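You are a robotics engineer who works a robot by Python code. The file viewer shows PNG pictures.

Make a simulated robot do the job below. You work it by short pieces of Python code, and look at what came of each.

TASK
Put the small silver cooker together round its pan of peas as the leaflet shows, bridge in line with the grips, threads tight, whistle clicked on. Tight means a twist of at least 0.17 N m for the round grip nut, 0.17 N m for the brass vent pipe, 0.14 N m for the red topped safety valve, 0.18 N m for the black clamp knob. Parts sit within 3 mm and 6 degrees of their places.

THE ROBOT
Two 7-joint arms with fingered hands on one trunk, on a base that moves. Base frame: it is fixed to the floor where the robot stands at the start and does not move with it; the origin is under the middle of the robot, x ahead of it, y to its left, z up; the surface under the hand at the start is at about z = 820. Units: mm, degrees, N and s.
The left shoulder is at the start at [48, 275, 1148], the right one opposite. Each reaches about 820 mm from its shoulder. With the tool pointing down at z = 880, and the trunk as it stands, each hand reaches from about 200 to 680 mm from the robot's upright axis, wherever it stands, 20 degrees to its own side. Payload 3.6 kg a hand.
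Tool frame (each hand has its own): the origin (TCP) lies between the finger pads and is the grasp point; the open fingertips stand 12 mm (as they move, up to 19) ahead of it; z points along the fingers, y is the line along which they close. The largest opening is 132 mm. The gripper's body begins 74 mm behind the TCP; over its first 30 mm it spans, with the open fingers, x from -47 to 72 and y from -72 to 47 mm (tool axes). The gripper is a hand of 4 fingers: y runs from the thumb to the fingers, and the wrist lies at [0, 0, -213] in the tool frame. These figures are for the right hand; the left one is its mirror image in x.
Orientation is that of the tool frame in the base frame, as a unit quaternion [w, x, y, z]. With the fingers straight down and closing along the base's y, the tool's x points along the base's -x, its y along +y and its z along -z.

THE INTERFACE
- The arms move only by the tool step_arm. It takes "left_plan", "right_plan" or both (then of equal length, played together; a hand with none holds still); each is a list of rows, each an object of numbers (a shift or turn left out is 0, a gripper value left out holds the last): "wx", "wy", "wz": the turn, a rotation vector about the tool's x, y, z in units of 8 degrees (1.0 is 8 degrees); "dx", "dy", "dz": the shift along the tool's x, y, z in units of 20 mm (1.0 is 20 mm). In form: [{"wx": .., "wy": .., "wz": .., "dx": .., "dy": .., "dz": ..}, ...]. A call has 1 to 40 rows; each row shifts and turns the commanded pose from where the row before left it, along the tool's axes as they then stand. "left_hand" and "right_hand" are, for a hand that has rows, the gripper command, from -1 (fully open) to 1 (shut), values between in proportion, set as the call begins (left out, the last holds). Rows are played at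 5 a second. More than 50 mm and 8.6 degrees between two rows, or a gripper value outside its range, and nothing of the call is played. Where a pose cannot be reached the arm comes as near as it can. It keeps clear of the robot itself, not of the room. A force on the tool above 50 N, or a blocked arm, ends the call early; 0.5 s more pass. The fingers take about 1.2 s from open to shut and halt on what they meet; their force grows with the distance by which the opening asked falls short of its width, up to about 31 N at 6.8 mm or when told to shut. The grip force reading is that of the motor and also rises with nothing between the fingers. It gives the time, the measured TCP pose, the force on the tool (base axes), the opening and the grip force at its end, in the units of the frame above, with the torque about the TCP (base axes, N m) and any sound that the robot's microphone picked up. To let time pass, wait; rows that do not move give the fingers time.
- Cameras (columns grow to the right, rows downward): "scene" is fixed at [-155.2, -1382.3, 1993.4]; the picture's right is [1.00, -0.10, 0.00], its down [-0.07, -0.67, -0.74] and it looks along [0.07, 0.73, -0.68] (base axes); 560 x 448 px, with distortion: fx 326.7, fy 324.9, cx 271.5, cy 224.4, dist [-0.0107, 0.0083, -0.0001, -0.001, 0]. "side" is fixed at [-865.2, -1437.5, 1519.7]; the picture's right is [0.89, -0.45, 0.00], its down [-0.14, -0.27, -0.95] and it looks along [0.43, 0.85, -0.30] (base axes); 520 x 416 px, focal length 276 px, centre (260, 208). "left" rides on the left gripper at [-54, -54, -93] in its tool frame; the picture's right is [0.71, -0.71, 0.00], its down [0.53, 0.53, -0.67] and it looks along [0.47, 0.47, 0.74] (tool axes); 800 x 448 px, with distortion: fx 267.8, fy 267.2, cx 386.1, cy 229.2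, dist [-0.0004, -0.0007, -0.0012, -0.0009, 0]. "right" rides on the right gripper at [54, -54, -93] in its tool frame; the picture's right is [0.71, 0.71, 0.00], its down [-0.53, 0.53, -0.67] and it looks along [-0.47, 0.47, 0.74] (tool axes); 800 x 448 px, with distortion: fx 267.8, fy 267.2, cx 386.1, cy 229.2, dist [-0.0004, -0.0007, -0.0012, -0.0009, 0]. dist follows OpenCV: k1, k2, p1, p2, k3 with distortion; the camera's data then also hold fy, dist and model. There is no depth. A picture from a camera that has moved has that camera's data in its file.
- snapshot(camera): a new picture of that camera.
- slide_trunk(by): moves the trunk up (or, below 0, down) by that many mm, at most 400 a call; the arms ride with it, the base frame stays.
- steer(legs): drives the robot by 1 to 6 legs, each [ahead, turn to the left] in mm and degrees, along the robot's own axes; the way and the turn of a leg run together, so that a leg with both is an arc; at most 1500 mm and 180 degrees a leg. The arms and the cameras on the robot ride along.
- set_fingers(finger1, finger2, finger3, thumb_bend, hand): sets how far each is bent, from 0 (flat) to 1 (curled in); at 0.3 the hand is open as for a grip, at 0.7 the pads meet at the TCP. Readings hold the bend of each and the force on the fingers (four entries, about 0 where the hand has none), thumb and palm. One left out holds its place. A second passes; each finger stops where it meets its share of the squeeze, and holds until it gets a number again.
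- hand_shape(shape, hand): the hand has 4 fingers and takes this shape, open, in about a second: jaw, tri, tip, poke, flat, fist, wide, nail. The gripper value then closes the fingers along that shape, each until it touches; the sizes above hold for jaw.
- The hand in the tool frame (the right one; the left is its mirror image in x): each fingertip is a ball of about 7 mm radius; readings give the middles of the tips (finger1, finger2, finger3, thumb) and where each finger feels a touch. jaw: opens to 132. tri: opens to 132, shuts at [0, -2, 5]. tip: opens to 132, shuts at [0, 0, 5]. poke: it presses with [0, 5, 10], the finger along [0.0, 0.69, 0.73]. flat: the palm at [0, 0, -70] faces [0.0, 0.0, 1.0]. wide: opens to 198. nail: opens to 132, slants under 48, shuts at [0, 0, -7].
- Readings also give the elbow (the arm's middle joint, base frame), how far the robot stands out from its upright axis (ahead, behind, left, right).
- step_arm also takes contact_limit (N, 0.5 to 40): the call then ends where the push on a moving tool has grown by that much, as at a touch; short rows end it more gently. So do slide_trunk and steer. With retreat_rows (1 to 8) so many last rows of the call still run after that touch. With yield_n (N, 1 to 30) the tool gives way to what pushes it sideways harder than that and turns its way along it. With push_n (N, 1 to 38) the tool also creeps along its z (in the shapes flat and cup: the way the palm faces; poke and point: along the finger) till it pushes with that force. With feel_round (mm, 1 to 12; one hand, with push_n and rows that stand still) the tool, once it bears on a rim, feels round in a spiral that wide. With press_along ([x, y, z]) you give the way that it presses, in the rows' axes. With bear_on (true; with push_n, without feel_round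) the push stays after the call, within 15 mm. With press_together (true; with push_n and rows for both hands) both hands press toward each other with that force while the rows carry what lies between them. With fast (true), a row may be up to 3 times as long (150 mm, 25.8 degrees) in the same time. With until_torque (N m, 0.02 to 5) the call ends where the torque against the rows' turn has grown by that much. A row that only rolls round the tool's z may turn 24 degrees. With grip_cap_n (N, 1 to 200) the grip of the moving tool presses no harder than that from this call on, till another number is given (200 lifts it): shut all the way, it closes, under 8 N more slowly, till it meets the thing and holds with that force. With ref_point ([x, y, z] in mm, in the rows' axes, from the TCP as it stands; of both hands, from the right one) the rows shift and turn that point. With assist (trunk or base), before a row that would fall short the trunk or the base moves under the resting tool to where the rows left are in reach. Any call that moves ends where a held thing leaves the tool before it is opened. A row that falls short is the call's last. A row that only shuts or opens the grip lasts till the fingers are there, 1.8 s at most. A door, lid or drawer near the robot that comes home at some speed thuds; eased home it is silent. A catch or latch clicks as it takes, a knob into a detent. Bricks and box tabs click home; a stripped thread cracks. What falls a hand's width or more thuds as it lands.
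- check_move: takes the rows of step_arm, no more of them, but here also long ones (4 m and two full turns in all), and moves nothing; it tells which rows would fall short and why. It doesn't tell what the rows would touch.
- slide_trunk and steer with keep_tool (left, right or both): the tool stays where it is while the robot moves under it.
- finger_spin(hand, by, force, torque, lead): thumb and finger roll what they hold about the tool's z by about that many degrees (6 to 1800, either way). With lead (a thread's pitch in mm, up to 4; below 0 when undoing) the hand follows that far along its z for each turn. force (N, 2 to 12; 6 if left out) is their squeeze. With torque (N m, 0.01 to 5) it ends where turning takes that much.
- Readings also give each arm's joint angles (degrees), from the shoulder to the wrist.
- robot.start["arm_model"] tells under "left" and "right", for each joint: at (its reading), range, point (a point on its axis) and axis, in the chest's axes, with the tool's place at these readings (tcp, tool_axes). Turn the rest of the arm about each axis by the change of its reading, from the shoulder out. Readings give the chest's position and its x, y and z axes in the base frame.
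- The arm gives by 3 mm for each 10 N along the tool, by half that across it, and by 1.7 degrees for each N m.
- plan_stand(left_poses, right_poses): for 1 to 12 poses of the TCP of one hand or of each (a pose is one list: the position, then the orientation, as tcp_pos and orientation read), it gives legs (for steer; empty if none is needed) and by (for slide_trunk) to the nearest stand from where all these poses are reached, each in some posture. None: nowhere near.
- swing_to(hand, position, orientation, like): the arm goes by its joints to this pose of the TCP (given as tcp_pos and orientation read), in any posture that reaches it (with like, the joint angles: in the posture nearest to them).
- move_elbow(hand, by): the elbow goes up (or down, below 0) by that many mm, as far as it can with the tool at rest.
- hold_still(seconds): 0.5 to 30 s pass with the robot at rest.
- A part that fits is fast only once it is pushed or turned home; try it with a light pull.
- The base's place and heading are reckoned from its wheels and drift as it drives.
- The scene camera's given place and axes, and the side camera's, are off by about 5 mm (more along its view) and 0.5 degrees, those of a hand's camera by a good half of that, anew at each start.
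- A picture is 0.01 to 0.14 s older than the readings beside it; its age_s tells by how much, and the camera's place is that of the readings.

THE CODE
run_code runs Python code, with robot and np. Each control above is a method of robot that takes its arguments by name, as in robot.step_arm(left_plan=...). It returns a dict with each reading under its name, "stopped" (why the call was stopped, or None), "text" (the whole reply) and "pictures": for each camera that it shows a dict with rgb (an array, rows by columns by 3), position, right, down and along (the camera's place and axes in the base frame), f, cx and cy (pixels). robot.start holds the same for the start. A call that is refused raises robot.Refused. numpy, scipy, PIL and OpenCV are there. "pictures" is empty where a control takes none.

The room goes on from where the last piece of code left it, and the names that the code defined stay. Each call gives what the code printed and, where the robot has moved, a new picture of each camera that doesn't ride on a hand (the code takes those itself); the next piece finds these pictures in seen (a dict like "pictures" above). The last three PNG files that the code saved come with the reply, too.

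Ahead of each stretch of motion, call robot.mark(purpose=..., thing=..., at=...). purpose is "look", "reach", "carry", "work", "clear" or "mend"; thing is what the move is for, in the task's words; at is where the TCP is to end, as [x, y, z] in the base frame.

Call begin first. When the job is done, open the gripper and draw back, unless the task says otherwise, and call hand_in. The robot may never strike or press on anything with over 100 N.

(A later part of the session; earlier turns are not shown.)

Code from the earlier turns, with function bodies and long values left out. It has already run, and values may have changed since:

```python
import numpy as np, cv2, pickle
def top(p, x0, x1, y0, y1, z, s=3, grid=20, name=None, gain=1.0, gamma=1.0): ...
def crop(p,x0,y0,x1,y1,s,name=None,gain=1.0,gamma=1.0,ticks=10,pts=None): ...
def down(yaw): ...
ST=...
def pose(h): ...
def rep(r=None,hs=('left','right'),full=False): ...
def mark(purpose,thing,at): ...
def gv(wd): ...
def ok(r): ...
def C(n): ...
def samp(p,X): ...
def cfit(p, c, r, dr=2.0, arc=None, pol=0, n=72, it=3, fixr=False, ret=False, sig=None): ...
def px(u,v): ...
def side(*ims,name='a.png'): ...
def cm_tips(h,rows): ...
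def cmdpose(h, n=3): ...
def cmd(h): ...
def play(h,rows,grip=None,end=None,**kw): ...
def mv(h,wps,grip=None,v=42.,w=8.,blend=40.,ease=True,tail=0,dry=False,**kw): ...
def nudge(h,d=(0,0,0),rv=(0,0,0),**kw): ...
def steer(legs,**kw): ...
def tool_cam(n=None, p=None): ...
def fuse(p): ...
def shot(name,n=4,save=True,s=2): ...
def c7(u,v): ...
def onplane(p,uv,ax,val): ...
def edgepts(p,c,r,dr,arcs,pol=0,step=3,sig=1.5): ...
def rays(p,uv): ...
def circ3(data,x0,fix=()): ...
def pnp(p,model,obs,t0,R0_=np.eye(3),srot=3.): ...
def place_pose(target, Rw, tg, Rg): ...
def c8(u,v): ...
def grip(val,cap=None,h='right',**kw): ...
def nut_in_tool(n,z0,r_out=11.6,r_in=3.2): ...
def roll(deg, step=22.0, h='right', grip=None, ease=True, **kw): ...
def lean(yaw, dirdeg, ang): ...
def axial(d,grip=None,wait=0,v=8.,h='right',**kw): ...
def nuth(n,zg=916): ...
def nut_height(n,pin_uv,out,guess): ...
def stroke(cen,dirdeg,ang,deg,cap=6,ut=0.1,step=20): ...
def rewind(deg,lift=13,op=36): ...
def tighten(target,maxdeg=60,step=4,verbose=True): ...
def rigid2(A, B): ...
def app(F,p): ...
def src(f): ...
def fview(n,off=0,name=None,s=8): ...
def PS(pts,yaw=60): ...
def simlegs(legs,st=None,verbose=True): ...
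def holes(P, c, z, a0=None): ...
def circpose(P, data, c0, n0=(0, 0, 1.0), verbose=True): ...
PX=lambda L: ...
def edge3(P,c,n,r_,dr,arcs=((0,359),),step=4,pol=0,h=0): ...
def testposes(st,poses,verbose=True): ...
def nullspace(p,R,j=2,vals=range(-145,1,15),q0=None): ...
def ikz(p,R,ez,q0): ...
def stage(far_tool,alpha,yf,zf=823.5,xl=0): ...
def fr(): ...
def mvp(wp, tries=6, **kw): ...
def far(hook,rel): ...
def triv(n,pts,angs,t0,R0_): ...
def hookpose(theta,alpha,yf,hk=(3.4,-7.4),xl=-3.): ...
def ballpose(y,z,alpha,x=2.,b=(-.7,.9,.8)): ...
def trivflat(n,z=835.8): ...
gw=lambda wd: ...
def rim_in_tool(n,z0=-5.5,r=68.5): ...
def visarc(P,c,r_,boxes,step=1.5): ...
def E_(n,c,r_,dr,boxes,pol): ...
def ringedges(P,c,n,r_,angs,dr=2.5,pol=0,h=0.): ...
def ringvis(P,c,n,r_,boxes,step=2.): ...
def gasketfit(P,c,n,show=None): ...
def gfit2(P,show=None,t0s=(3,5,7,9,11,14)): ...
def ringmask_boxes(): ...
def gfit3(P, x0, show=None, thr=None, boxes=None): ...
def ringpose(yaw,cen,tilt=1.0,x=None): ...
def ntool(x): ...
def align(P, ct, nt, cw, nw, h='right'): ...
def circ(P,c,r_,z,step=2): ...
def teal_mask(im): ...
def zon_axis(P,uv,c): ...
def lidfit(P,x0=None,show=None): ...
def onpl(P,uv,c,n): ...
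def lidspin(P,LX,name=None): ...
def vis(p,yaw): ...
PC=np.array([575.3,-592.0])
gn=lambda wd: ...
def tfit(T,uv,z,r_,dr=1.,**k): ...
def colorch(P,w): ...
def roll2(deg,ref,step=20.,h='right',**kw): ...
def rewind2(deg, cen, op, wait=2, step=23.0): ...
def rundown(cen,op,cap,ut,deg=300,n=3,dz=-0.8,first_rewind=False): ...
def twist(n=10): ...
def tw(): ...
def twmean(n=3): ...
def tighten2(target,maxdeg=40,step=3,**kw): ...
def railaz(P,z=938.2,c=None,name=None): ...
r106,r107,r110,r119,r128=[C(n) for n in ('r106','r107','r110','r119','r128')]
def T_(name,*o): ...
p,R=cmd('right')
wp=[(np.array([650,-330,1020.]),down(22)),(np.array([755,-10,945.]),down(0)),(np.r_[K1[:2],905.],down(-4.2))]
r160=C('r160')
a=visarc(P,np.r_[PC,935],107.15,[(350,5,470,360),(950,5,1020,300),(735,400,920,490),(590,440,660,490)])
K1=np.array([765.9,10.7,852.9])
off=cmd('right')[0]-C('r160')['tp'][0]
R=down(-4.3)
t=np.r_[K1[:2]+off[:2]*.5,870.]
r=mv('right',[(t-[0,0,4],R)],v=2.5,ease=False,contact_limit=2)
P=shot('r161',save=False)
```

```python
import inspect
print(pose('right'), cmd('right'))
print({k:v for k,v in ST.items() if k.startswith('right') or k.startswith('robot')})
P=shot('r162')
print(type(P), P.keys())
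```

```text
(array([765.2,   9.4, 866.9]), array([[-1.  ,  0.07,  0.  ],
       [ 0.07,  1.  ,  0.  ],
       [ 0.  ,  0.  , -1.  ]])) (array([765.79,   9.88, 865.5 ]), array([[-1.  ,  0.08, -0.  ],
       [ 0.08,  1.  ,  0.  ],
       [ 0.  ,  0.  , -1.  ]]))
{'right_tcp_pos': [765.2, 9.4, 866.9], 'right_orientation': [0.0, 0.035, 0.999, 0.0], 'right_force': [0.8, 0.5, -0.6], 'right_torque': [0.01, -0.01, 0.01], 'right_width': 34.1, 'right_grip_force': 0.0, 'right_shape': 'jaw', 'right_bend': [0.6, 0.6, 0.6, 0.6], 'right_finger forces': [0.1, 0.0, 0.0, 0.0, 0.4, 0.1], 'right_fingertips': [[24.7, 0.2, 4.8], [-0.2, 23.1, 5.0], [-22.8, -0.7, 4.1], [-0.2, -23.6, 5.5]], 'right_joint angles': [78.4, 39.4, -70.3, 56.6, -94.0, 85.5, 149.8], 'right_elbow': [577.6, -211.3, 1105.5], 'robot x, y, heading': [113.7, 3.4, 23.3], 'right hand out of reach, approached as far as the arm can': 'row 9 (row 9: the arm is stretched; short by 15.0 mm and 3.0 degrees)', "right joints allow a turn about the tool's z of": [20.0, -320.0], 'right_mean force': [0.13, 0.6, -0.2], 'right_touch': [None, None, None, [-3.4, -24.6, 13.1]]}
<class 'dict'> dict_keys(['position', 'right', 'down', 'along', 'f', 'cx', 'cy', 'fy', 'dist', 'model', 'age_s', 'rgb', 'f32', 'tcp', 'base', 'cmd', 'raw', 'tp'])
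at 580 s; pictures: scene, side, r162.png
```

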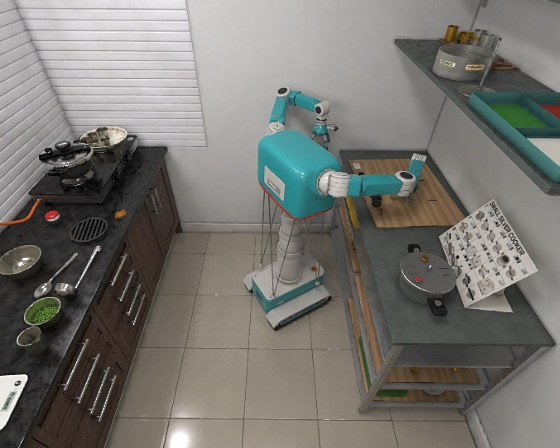

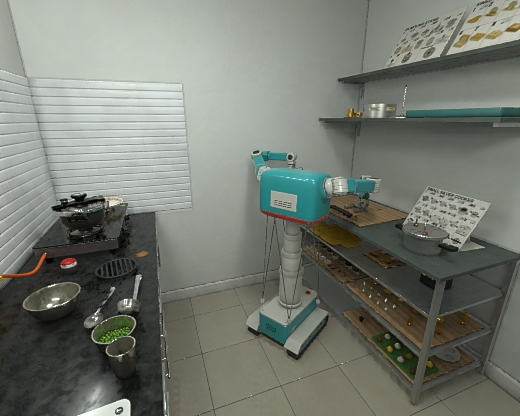

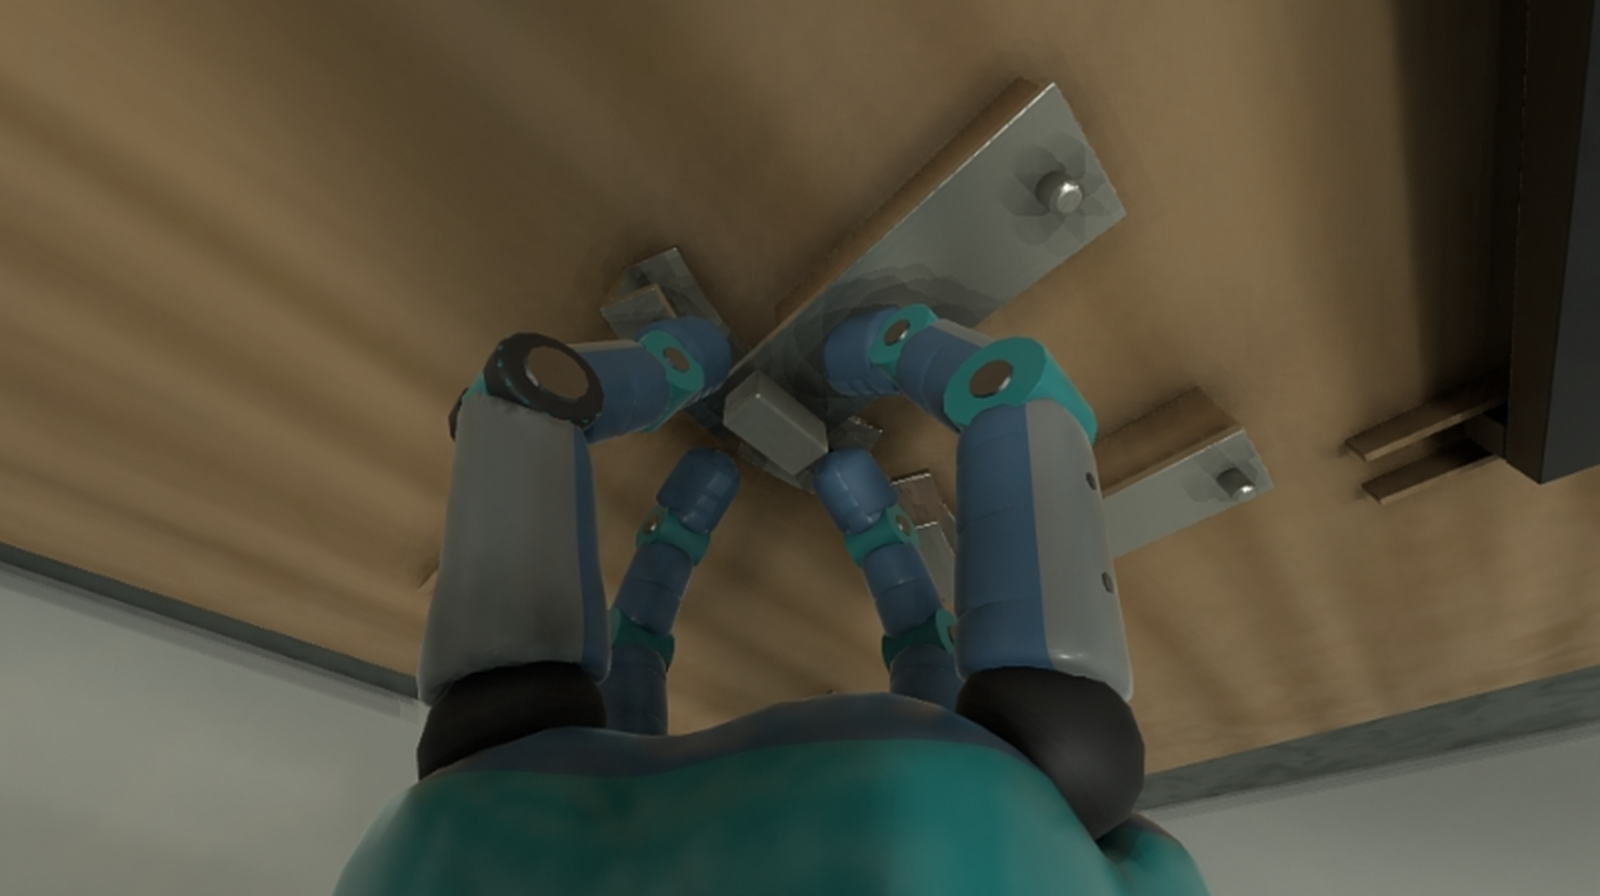

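View /workdir/runs/start0

```text
1.7G	/workdir/runs/start0
392K	/workdir/runs/start0/a.png
532K	/workdir/runs/start0/b.png
1.1M	/workdir/runs/start0/c.png
824K	/workdir/runs/start0/l1.png
5.2M	/workdir/runs/start0/leaf1.pkl
1.1M	/workdir/runs/start0/leaf1.png
932K	/workdir/runs/start0/left0.png
4.0K	/workdir/runs/start0/lib.py
8.0K	/workdir/runs/start0/lib2.py
4.0K	/workdir/runs/start0/lib3.py
4.0K	/workdir/runs/start0/lib5.py
4.0K	/workdir/runs/start0/lib6.py
172K	/workdir/runs/start0/n0.png
176K	/workdir/runs/start0/n1.png
176K	/workdir/runs/start0/n2.png
4.0K	/workdir/runs/start0/now.json
398M	/workdir/runs/start0/pics
4.0K	/workdir/runs/start0/pics/000_left.json
412K	/workdir/runs/start0/pics/000_left.png
4.0K	/workdir/runs/start0/pics/000_right.json
452K	/workdir/runs/start0/pics/000_right.png
4.0K	/workdir/runs/start0/pics/000_scene.json
352K	/workdir/runs/start0/pics/000_scene.png
4.0K	/workdir/runs/start0/pics/000_side.json
304K	/workdir/runs/start0/pics/000_side.png
4.0K	/workdir/runs/start0/pics/001_scene.json
352K	/workdir/runs/start0/pics/001_scene.png
4.0K	/workdir/runs/start0/pics/001_side.json
304K	/workdir/runs/start0/pics/001_side.png
4.0K	/workdir/runs/start0/pics/002_left.json
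412K	/workdir/runs/start0/pics/002_left.png
4.0K	/workdir/runs/start0/pics/003_right.json
452K	/workdir/runs/start0/pics/003_right.png
4.0K	/workdir/runs/start0/pics/007_scene.json
352K	/workdir/runs/start0/pics/007_scene.png
4.0K	/workdir/runs/start0/pics/007_side.json
304K	/workdir/runs/start0/pics/007_side.png
4.0K	/workdir/runs/start0/pics/011_right.json
432K	/workdir/runs/start0/pics/011_right.png
4.0K	/workdir/runs/start0/pics/012_scene.json
352K	/workdir/runs/start0/pics/012_scene.png
4.0K	/workdir/runs/start0/pics/012_side.json
308K	/workdir/runs/start0/pics/012_side.png
4.0K	/workdir/runs/start0/pics/013_right.json
432K	/workdir/runs/start0/pics/013_right.png
4.0K	/workdir/runs/start0/pics/014_right.json
436K	/workdir/runs/start0/pics/014_right.png
4.0K	/workdir/runs/start0/pics/015_right.json
428K	/workdir/runs/start0/pics/015_right.png
4.0K	/workdir/runs/start0/pics/016_right.json
440K	/workdir/runs/start0/pics/016_right.png
4.0K	/workdir/runs/start0/pics/017_right.json
432K	/workdir/runs/start0/pics/017_right.png
4.0K	/workdir/runs/start0/pics/018_right.json
444K	/workdir/runs/start0/pics/018_right.png
4.0K	/workdir/runs/start0/pics/019_right.json
428K	/workdir/runs/start0/pics/019_right.png
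4.0K	/workdir/runs/start0/pics/020_right.json
428K	/workdir/runs/start0/pics/020_right.png
4.0K	/workdir/runs/start0/pics/021_right.json
436K	/workdir/runs/start0/pics/021_right.png
4.0K	/workdir/runs/start0/pics/022_scene.json
352K	/workdir/runs/start0/pics/022_scene.png
4.0K	/workdir/runs/start0/pics/023_scene.json
352K	/workdir/runs/start0/pics/023_scene.png
4.0K	/workdir/runs/start0/pics/024_scene.json
352K	/workdir/runs/start0/pics/024_scene.png
4.0K	/workdir/runs/start0/pics/025_scene.json
352K	/workdir/runs/start0/pics/025_scene.png
4.0K	/workdir/runs/start0/pics/026_scene.json
352K	/workdir/runs/start0/pics/026_scene.png
4.0K	/workdir/runs/start0/pics/027_scene.json
352K	/workdir/runs/start0/pics/027_scene.png
4.0K	/workdir/runs/start0/pics/028_scene.json
352K	/workdir/runs/start0/pics/028_scene.png
4.0K	/workdir/runs/start0/pics/029_scene.json
352K	/workdir/runs/start0/pics/029_scene.png
4.0K	/workdir/runs/start0/pics/030_side.json
304K	/workdir/runs/start0/pics/030_side.png
4.0K	/workdir/runs/start0/pics/031_side.json
308K	/workdir/runs/start0/pics/031_side.png
4.0K	/workdir/runs/start0/pics/032_side.json
304K	/workdir/runs/start0/pics/032_side.png
4.0K	/workdir/runs/start0/pics/033_side.json
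308K	/workdir/runs/start0/pics/033_side.png
4.0K	/workdir/runs/start0/pics/034_side.json
308K	/workdir/runs/start0/pics/034_side.png
4.0K	/workdir/runs/start0/pics/035_side.json
304K	/workdir/runs/start0/pics/035_side.png
4.0K	/workdir/runs/start0/pics/036_side.json
308K	/workdir/runs/start0/pics/036_side.png
4.0K	/workdir/runs/start0/pics/037_side.json
308K	/workdir/runs/start0/pics/037_side.png
4.0K	/workdir/runs/start0/pics/041_scene.json
352K	/workdir/runs/start0/pics/041_scene.png
4.0K	/workdir/runs/start0/pics/041_side.json
308K	/workdir/runs/start0/pics/041_side.png
4.0K	/workdir/runs/start0/pics/043_scene.json
352K	/workdir/runs/start0/pics/043_scene.png
4.0K	/workdir/runs/start0/pics/043_side.json
308K	/workdir/runs/start0/pics/043_side.png
4.0K	/workdir/runs/start0/pics/046_right.json
448K	/workdir/runs/start0/pics/046_right.png
4.0K	/workdir/runs/start0/pics/047_right.json
456K	/workdir/runs/start0/pics/047_right.png
4.0K	/workdir/runs/start0/pics/048_right.json
440K	/workdir/runs/start0/pics/048_right.png
4.0K	/workdir/runs/start0/pics/049_right.json
436K	/workdir/runs/start0/pics/049_right.png
4.0K	/workdir/runs/start0/pics/051_right.json
416K	/workdir/runs/start0/pics/051_right.png
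4.0K	/workdir/runs/start0/pics/052_right.json
424K	/workdir/runs/start0/pics/052_right.png
4.0K	/workdir/runs/start0/pics/053_right.json
420K	/workdir/runs/start0/pics/053_right.png
4.0K	/workdir/runs/start0/pics/054_right.json
428K	/workdir/runs/start0/pics/054_right.png
4.0K	/workdir/runs/start0/pics/055_scene.json
352K	/workdir/runs/start0/pics/055_scene.png
4.0K	/workdir/runs/start0/pics/055_side.json
304K	/workdir/runs/start0/pics/055_side.png
4.0K	/workdir/runs/start0/pics/058_right.json
424K	/workdir/runs/start0/pics/058_right.png
4.0K	/workdir/runs/start0/pics/059_right.json
432K	/workdir/runs/start0/pics/059_right.png
4.0K	/workdir/runs/start0/pics/060_right.json
432K	/workdir/runs/start0/pics/060_right.png
4.0K	/workdir/runs/start0/pics/061_right.json
428K	/workdir/runs/start0/pics/061_right.png
4.0K	/workdir/runs/start0/pics/065_right.json
392K	/workdir/runs/start0/pics/065_right.png
4.0K	/workdir/runs/start0/pics/066_right.json
400K	/workdir/runs/start0/pics/066_right.png
4.0K	/workdir/runs/start0/pics/067_right.json
400K	/workdir/runs/start0/pics/067_right.png
4.0K	/workdir/runs/start0/pics/068_right.json
396K	/workdir/runs/start0/pics/068_right.png
4.0K	/workdir/runs/start0/pics/069_scene.json
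352K	/workdir/runs/start0/pics/069_scene.png
4.0K	/workdir/runs/start0/pics/069_side.json
304K	/workdir/runs/start0/pics/069_side.png
4.0K	/workdir/runs/start0/pics/074_right.json
388K	/workdir/runs/start0/pics/074_right.png
4.0K	/workdir/runs/start0/pics/075_right.json
392K	/workdir/runs/start0/pics/075_right.png
4.0K	/workdir/runs/start0/pics/076_right.json
392K	/workdir/runs/start0/pics/076_right.png
4.0K	/workdir/runs/start0/pics/077_scene.json
352K	/workdir/runs/start0/pics/077_scene.png
4.0K	/workdir/runs/start0/pics/077_side.json
304K	/workdir/runs/start0/pics/077_side.png
4.0K	/workdir/runs/start0/pics/081_right.json
400K	/workdir/runs/start0/pics/081_right.png
4.0K	/workdir/runs/start0/pics/082_right.json
388K	/workdir/runs/start0/pics/082_right.png
4.0K	/workdir/runs/start0/pics/083_right.json
388K	/workdir/runs/start0/pics/083_right.png
4.0K	/workdir/runs/start0/pics/084_scene.json
352K	/workdir/runs/start0/pics/084_scene.png
4.0K	/workdir/runs/start0/pics/084_side.json
304K	/workdir/runs/start0/pics/084_side.png
4.0K	/workdir/runs/start0/pics/1004_right.json
428K	/workdir/runs/start0/pics/1004_right.png
4.0K	/workdir/runs/start0/pics/1005_right.json
432K	/workdir/runs/start0/pics/1005_right.png
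4.0K	/workdir/runs/start0/pics/1006_right.json
424K	/workdir/runs/start0/pics/1006_right.png
4.0K	/workdir/runs/start0/pics/1007_right.json
424K	/workdir/runs/start0/pics/1007_right.png
4.0K	/workdir/runs/start0/pics/1008_scene.json
352K	/workdir/runs/start0/pics/1008_scene.png
4.0K	/workdir/runs/start0/pics/1008_side.json
304K	/workdir/runs/start0/pics/1008_side.png
4.0K	/workdir/runs/start0/pics/101_scene.json
352K	/workdir/runs/start0/pics/101_scene.png
4.0K	/workdir/runs/start0/pics/101_side.json
304K	/workdir/runs/start0/pics/101_side.png
4.0K	/workdir/runs/start0/pics/1027_right.json
424K	/workdir/runs/start0/pics/1027_right.png
4.0K	/workdir/runs/start0/pics/1028_right.json
424K	/workdir/runs/start0/pics/1028_right.png
4.0K	/workdir/runs/start0/pics/1029_right.json
424K	/workdir/runs/start0/pics/1029_right.png
4.0K	/workdir/runs/start0/pics/1030_right.json
420K	/workdir/runs/start0/pics/1030_right.png
4.0K	/workdir/runs/start0/pics/1031_scene.json
352K	/workdir/runs/start0/pics/1031_scene.png
4.0K	/workdir/runs/start0/pics/1031_side.json
304K	/workdir/runs/start0/pics/1031_side.png
4.0K	/workdir/runs/start0/pics/104_right.json
396K	/workdir/runs/start0/pics/104_right.png
4.0K	/workdir/runs/start0/pics/1051_right.json
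416K	/workdir/runs/start0/pics/1051_right.png
4.0K	/workdir/runs/start0/pics/1052_right.json
420K	/workdir/runs/start0/pics/1052_right.png
4.0K	/workdir/runs/start0/pics/1053_right.json
420K	/workdir/runs/start0/pics/1053_right.png
4.0K	/workdir/runs/start0/pics/1054_right.json
420K	/workdir/runs/start0/pics/1054_right.png
4.0K	/workdir/runs/start0/pics/1055_scene.json
352K	/workdir/runs/start0/pics/1055_scene.png
4.0K	/workdir/runs/start0/pics/1055_side.json
304K	/workdir/runs/start0/pics/1055_side.png
< truncated lines 205-2213 >
5.2M	/workdir/runs/start0/r15.pkl
928K	/workdir/runs/start0/r15.png
5.2M	/workdir/runs/start0/r150.pkl
5.2M	/workdir/runs/start0/r151.pkl
5.2M	/workdir/runs/start0/r152.pkl
5.2M	/workdir/runs/start0/r153.pkl
5.2M	/workdir/runs/start0/r154.pkl
804K	/workdir/runs/start0/r154.png
5.2M	/workdir/runs/start0/r155.pkl
5.2M	/workdir/runs/start0/r156.pkl
5.2M	/workdir/runs/start0/r157.pkl
5.2M	/workdir/runs/start0/r158.pkl
880K	/workdir/runs/start0/r158.png
5.2M	/workdir/runs/start0/r159.pkl
968K	/workdir/runs/start0/r159.png
5.2M	/workdir/runs/start0/r16.pkl
5.2M	/workdir/runs/start0/r160.pkl
652K	/workdir/runs/start0/r160.png
5.2M	/workdir/runs/start0/r161.pkl
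5.2M	/workdir/runs/start0/r162.pkl
640K	/workdir/runs/start0/r162.png
5.2M	/workdir/runs/start0/r17.pkl
888K	/workdir/runs/start0/r17.png
5.2M	/workdir/runs/start0/r18.pkl
836K	/workdir/runs/start0/r18.png
5.2M	/workdir/runs/start0/r19.pkl
5.2M	/workdir/runs/start0/r2.pkl
792K	/workdir/runs/start0/r2.png
5.2M	/workdir/runs/start0/r20.pkl
788K	/workdir/runs/start0/r20.png
5.2M	/workdir/runs/start0/r21.pkl
5.2M	/workdir/runs/start0/r22.pkl
792K	/workdir/runs/start0/r22.png
5.2M	/workdir/runs/start0/r23.pkl
920K	/workdir/runs/start0/r23.png
5.2M	/workdir/runs/start0/r24.pkl
856K	/workdir/runs/start0/r24.png
5.2M	/workdir/runs/start0/r25.pkl
904K	/workdir/runs/start0/r25.png
5.2M	/workdir/runs/start0/r26.pkl
772K	/workdir/runs/start0/r26.png
5.2M	/workdir/runs/start0/r27.pkl
764K	/workdir/runs/start0/r27.png
5.2M	/workdir/runs/start0/r28.pkl
820K	/workdir/runs/start0/r28.png
5.2M	/workdir/runs/start0/r29.pkl
808K	/workdir/runs/start0/r29.png
5.2M	/workdir/runs/start0/r3.pkl
836K	/workdir/runs/start0/r3.png
5.2M	/workdir/runs/start0/r30.pkl
792K	/workdir/runs/start0/r30.png
5.2M	/workdir/runs/start0/r31.pkl
752K	/workdir/runs/start0/r31.png
5.2M	/workdir/runs/start0/r32.pkl
5.2M	/workdir/runs/start0/r33.pkl
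5.2M	/workdir/runs/start0/r34.pkl
768K	/workdir/runs/start0/r34.png
5.2M	/workdir/runs/start0/r35.pkl
5.2M	/workdir/runs/start0/r36.pkl
764K	/workdir/runs/start0/r36.png
5.2M	/workdir/runs/start0/r37.pkl
5.2M	/workdir/runs/start0/r38.pkl
776K	/workdir/runs/start0/r38.png
5.2M	/workdir/runs/start0/r39.pkl
732K	/workdir/runs/start0/r39.png
5.2M	/workdir/runs/start0/r4.pkl
708K	/workdir/runs/start0/r4.png
5.2M	/workdir/runs/start0/r40.pkl
784K	/workdir/runs/start0/r40.png
5.2M	/workdir/runs/start0/r41.pkl
756K	/workdir/runs/start0/r41.png
5.2M	/workdir/runs/start0/r42.pkl
5.2M	/workdir/runs/start0/r43.pkl
800K	/workdir/runs/start0/r43.png
5.2M	/workdir/runs/start0/r44.pkl
760K	/workdir/runs/start0/r44.png
5.2M	/workdir/runs/start0/r45.pkl
708K	/workdir/runs/start0/r45.png
5.2M	/workdir/runs/start0/r46.pkl
752K	/workdir/runs/start0/r46.png
5.2M	/workdir/runs/start0/r47_0.pkl
5.2M	/workdir/runs/start0/r47_1.pkl
5.2M	/workdir/runs/start0/r47_2.pkl
5.2M	/workdir/runs/start0/r48.pkl
724K	/workdir/runs/start0/r48.png
5.2M	/workdir/runs/start0/r49.pkl
792K	/workdir/runs/start0/r49.png
5.2M	/workdir/runs/start0/r5.pkl
704K	/workdir/runs/start0/r5.png
5.2M	/workdir/runs/start0/r50.pkl
892K	/workdir/runs/start0/r50.png
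5.2M	/workdir/runs/start0/r51.pkl
5.2M	/workdir/runs/start0/r52.pkl
5.2M	/workdir/runs/start0/r53.pkl
824K	/workdir/runs/start0/r53.png
5.2M	/workdir/runs/start0/r54.pkl
816K	/workdir/runs/start0/r54.png
5.2M	/workdir/runs/start0/r55.pkl
604K	/workdir/runs/start0/r55.png
5.2M	/workdir/runs/start0/r56.pkl
608K	/workdir/runs/start0/r56.png
5.2M	/workdir/runs/start0/r57.pkl
612K	/workdir/runs/start0/r57.png
5.2M	/workdir/runs/start0/r58.pkl
5.2M	/workdir/runs/start0/r59.pkl
588K	/workdir/runs/start0/r59.png
5.2M	/workdir/runs/start0/r6.pkl
712K	/workdir/runs/start0/r6.png
5.2M	/workdir/runs/start0/r60.pkl
592K	/workdir/runs/start0/r60.png
5.2M	/workdir/runs/start0/r61.pkl
588K	/workdir/runs/start0/r61.png
5.2M	/workdir/runs/start0/r62.pkl
600K	/workdir/runs/start0/r62.png
5.2M	/workdir/runs/start0/r63.pkl
588K	/workdir/runs/start0/r63.png
5.2M	/workdir/runs/start0/r64.pkl
592K	/workdir/runs/start0/r64.png
5.2M	/workdir/runs/start0/r65.pkl
612K	/workdir/runs/start0/r65.png
5.2M	/workdir/runs/start0/r66.pkl
604K	/workdir/runs/start0/r66.png
5.2M	/workdir/runs/start0/r67.pkl
884K	/workdir/runs/start0/r67.png
5.2M	/workdir/runs/start0/r68.pkl
1008K	/workdir/runs/start0/r68.png
5.2M	/workdir/runs/start0/r69.pkl
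876K	/workdir/runs/start0/r69.png
5.2M	/workdir/runs/start0/r7.pkl
728K	/workdir/runs/start0/r7.png
5.2M	/workdir/runs/start0/r70.pkl
876K	/workdir/runs/start0/r70.png
5.2M	/workdir/runs/start0/r71.pkl
856K	/workdir/runs/start0/r71.png
5.2M	/workdir/runs/start0/r72.pkl
820K	/workdir/runs/start0/r72.png
5.2M	/workdir/runs/start0/r73.pkl
796K	/workdir/runs/start0/r73.png
5.2M	/workdir/runs/start0/r74.pkl
792K	/workdir/runs/start0/r74.png
5.2M	/workdir/runs/start0/r75.pkl
800K	/workdir/runs/start0/r75.png
5.2M	/workdir/runs/start0/r76.pkl
732K	/workdir/runs/start0/r76.png
5.2M	/workdir/runs/start0/r77.pkl
688K	/workdir/runs/start0/r77.png
5.2M	/workdir/runs/start0/r78.pkl
612K	/workdir/runs/start0/r78.png
5.2M	/workdir/runs/start0/r79.pkl
5.2M	/workdir/runs/start0/r8.pkl
812K	/workdir/runs/start0/r8.png
5.2M	/workdir/runs/start0/r80.pkl
940K	/workdir/runs/start0/r80.png
5.2M	/workdir/runs/start0/r81.pkl
764K	/workdir/runs/start0/r81.png
5.2M	/workdir/runs/start0/r82.pkl
824K	/workdir/runs/start0/r82.png
5.2M	/workdir/runs/start0/r83.pkl
828K	/workdir/runs/start0/r83.png
5.2M	/workdir/runs/start0/r84.pkl
5.2M	/workdir/runs/start0/r85.pkl
5.2M	/workdir/runs/start0/r86.pkl
5.2M	/workdir/runs/start0/r87.pkl
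1.1M	/workdir/runs/start0/r87.png
5.2M	/workdir/runs/start0/r88.pkl
1.1M	/workdir/runs/start0/r88.png
5.2M	/workdir/runs/start0/r89.pkl
932K	/workdir/runs/start0/r89.png
5.2M	/workdir/runs/start0/r9.pkl
892K	/workdir/runs/start0/r9.png
5.2M	/workdir/runs/start0/r90.pkl
1020K	/workdir/runs/start0/r90.png
5.2M	/workdir/runs/start0/r91.pkl
708K	/workdir/runs/start0/r91.png
5.2M	/workdir/runs/start0/r92.pkl
664K	/workdir/runs/start0/r92.png
5.2M	/workdir/runs/start0/r93.pkl
652K	/workdir/runs/start0/r93.png
5.2M	/workdir/runs/start0/r94.pkl
712K	/workdir/runs/start0/r94.png
5.2M	/workdir/runs/start0/r95.pkl
960K	/workdir/runs/start0/r95.png
5.2M	/workdir/runs/start0/r96.pkl
892K	/workdir/runs/start0/r96.png
5.2M	/workdir/runs/start0/r97.pkl
960K	/workdir/runs/start0/r97.png
5.2M	/workdir/runs/start0/r98.pkl
680K	/workdir/runs/start0/r98.png
5.2M	/workdir/runs/start0/r99.pkl
656K	/workdir/runs/start0/r99.png
5.2M	/workdir/runs/start0/r_now.pkl
896K	/workdir/runs/start0/r_now.png
1.1M	/workdir/runs/start0/right0.png
1.1M	/workdir/runs/start0/sc0.png
736K	/workdir/runs/start0/sc_now.pkl
976K	/workdir/runs/start0/sc_now.png
3.6M	/workdir/runs/start0/scene1.pkl
636K	/workdir/runs/start0/sd_now.pkl
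832K	/workdir/runs/start0/sd_now.png
688K	/workdir/runs/start0/side0.png
3.1M	/workdir/runs/start0/side1.pkl
1.5M	/workdir/runs/start0/t1.png
780K	/workdir/runs/start0/t2.png
```

View /workdir/runs/start0/r154.png

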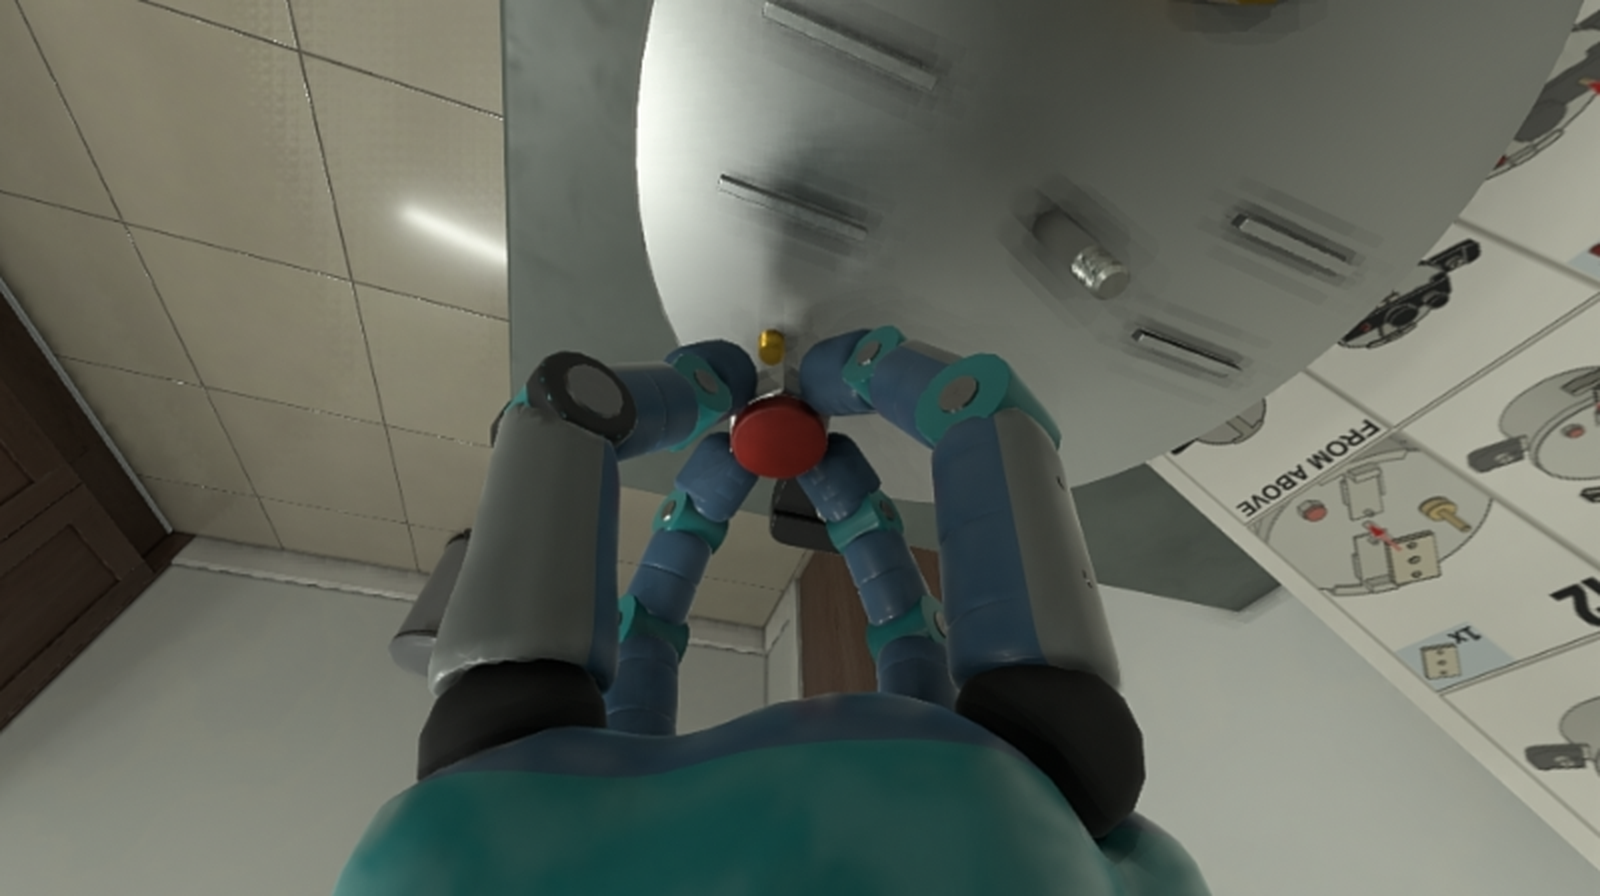

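View /workdir/runs/start0/r160.png

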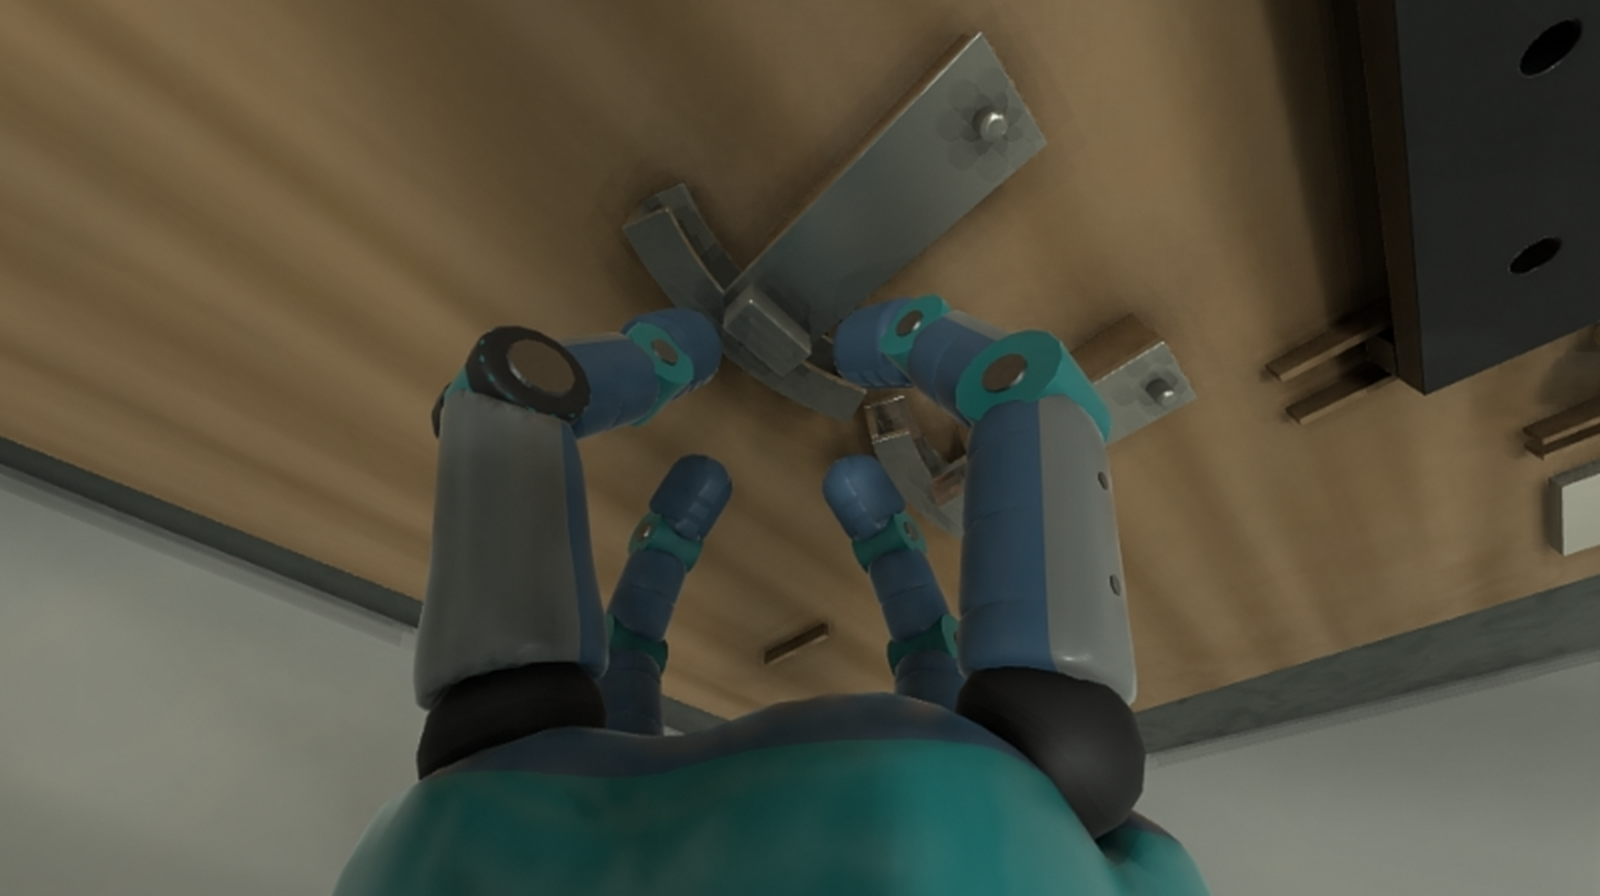

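```python
p,R=cmd('right')
r=play('right',[dict(dz=-0.5/20)],1.0,(p+[0,0,.5],R),grip_cap_n=16); rep(r,'right'); print(ST['right_fingertips'],ST['right_touch'])
P=shot('r163')
```

```text
stopped: None t 580.9
right p [765.3  10.2 866.1] yaw -4.0 z [0.0, 0.0, -1.0] F [0.8, -1.0, 2.1] T [-0.03, 0.0, 0.01] w 19.6 g 0.0 jaw ff [0.0, 1.0, 1.5, 0.0, 2.5, 0.0] q [78.5, 39.3, -70.3, 56.4, -94.0, 85.5, 149.7]
   right_touch : [None, [-0.1, 12.5, 4.6], [-16.8, 0.0, 13.4], [-1.8, -14.9, 8.5]]
   right joints allow a turn about the tool's z of : [20.0, -320.0]
[[17.5, 0.2, 5.1], [0.0, 19.0, 5.5], [-18.0, 0.3, 5.8], [0.4, -17.8, 6.2]] [None, [-0.1, 12.5, 4.6], [-16.8, 0.0, 13.4], [-1.8, -14.9, 8.5]]
at 581 s; pictures: scene, side, r163.png
```

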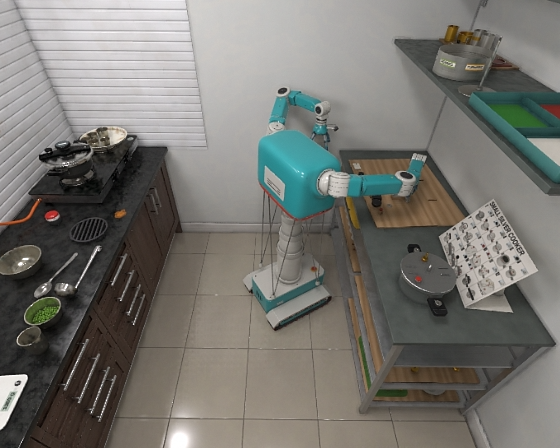

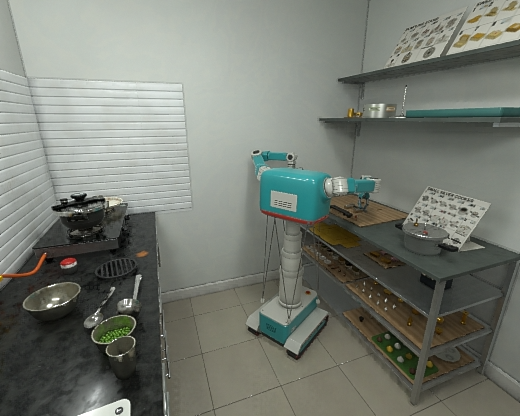

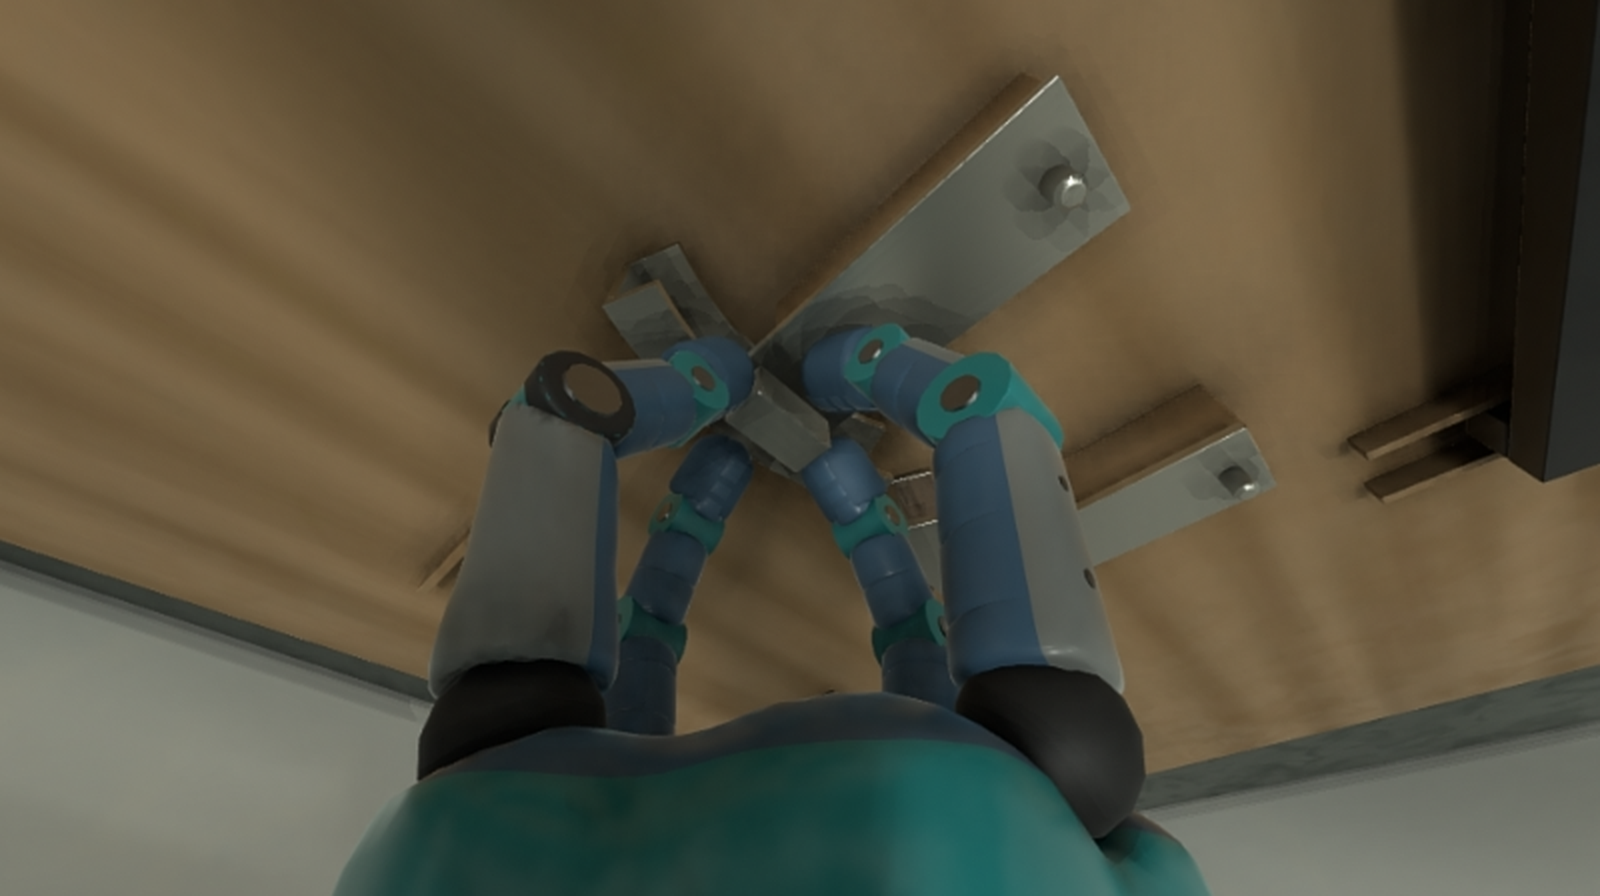

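```python
p,R=cmd('right')
r=play('right',[dict(dz=-0.5/20),dict(dx=0.)],1.0,(p+[0,0,.5],R),grip_cap_n=16); rep(r,'right'); print(ST['right_fingertips'],ST['right_touch'])
P=shot('r164')
```

```text
stopped: None t 581.8
right p [766.3   9.1 865.2] yaw -4.0 z [0.0, 0.0, -1.0] F [0.0, -0.3, 1.0] T [-0.01, 0.0, 0.0] w 19.7 g 11.3 jaw ff [7.8, 9.1, 7.7, 0.1, 9.6, 0.1] q [78.4, 39.3, -70.3, 56.4, -94.0, 85.5, 149.7]
   right_touch : [[3.3, -0.8, 4.2], [-0.8, 13.0, 3.3], [-9.8, 0.3, 3.1], [0.6, -11.0, 4.6]]
   right joints allow a turn about the tool's z of : [20.0, -320.0]
[[7.7, 0.3, 3.8], [-0.2, 17.2, 4.1], [-12.4, 0.3, 3.6], [-0.7, -14.2, 4.4]] [[3.3, -0.8, 4.2], [-0.8, 13.0, 3.3], [-9.8, 0.3, 3.1], [0.6, -11.0, 4.6]]
at 582 s; pictures: scene, side, r164.png
```

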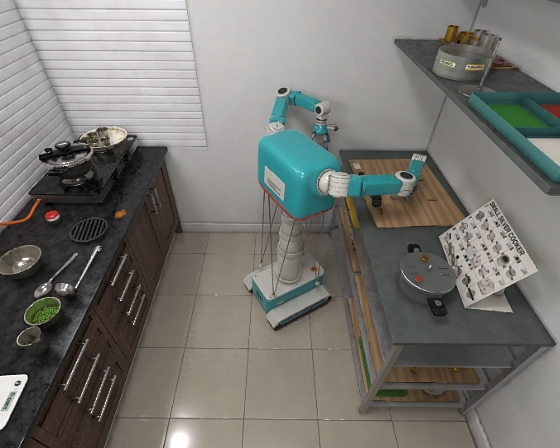

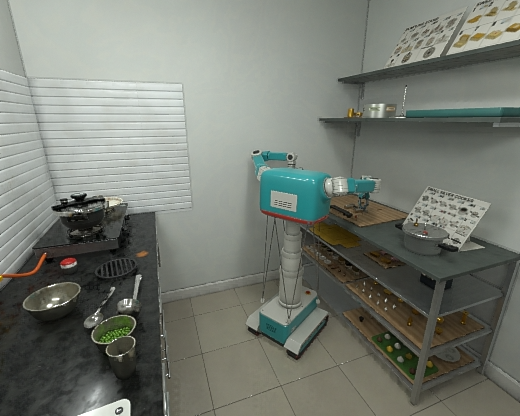

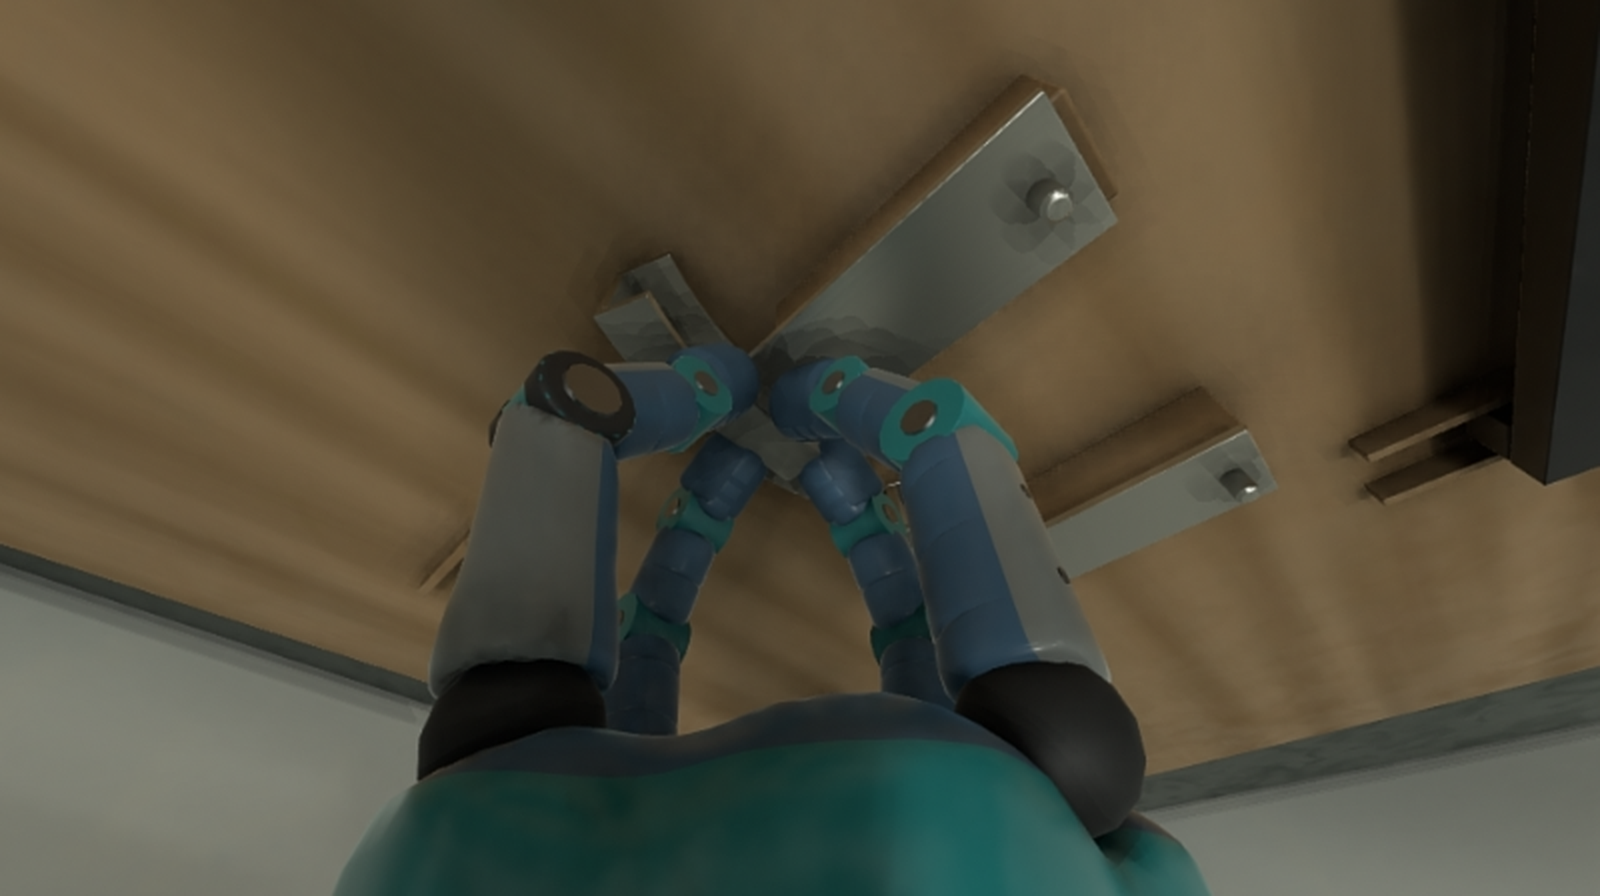

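```python
LC=np.array([574.8,-592.6,935.0])
def pol(az,r,z,c=None):
    c=LC if c is None else c
    return np.array([c[0]+r*np.cos(np.radians(az)),c[1]+r*np.sin(np.radians(az)),z])
mark('carry','clamp',pol(170,90,950.5))
p,R=cmd('right')
r=mv('right',[(p+[0,0,20],R),(p+[-12,-20,60],down(0))],v=16,blend=15); rep(r,'right'); print(ST['right_fingertips'],ST['right_touch'])
P=shot('r165')
```

```text
-> off target by [ 1.01 -0.38  0.  ] [ 0.   -0.11 -0.23]
stopped: None t 583.5
right p [754.8 -10.5 926.5] yaw -0.2 z [0.002, -0.0, -1.0] F [0.3, -0.5, -1.4] T [0.01, 0.01, 0.04] w 19.3 g 16.0 jaw ff [10.7, 13.7, 10.9, 0.0, 14.5, 0.0] q [81.5, 46.7, -68.3, 66.2, -91.3, 91.0, 149.2]
   right_touch : [[2.5, -0.3, 3.1], [0.4, 12.3, 4.4], [-8.6, -0.5, 3.5], [0.2, -11.5, 4.1]]
   right joints allow a turn about the tool's z of : [20.0, -320.0]
[[7.7, 0.3, 3.8], [-0.2, 17.2, 4.1], [-12.4, 0.3, 3.6], [-0.7, -14.2, 4.4]] [[2.5, -0.3, 3.1], [0.4, 12.3, 4.4], [-8.6, -0.5, 3.5], [0.2, -11.5, 4.1]]
at 584 s; pictures: scene, side, r165.png
```

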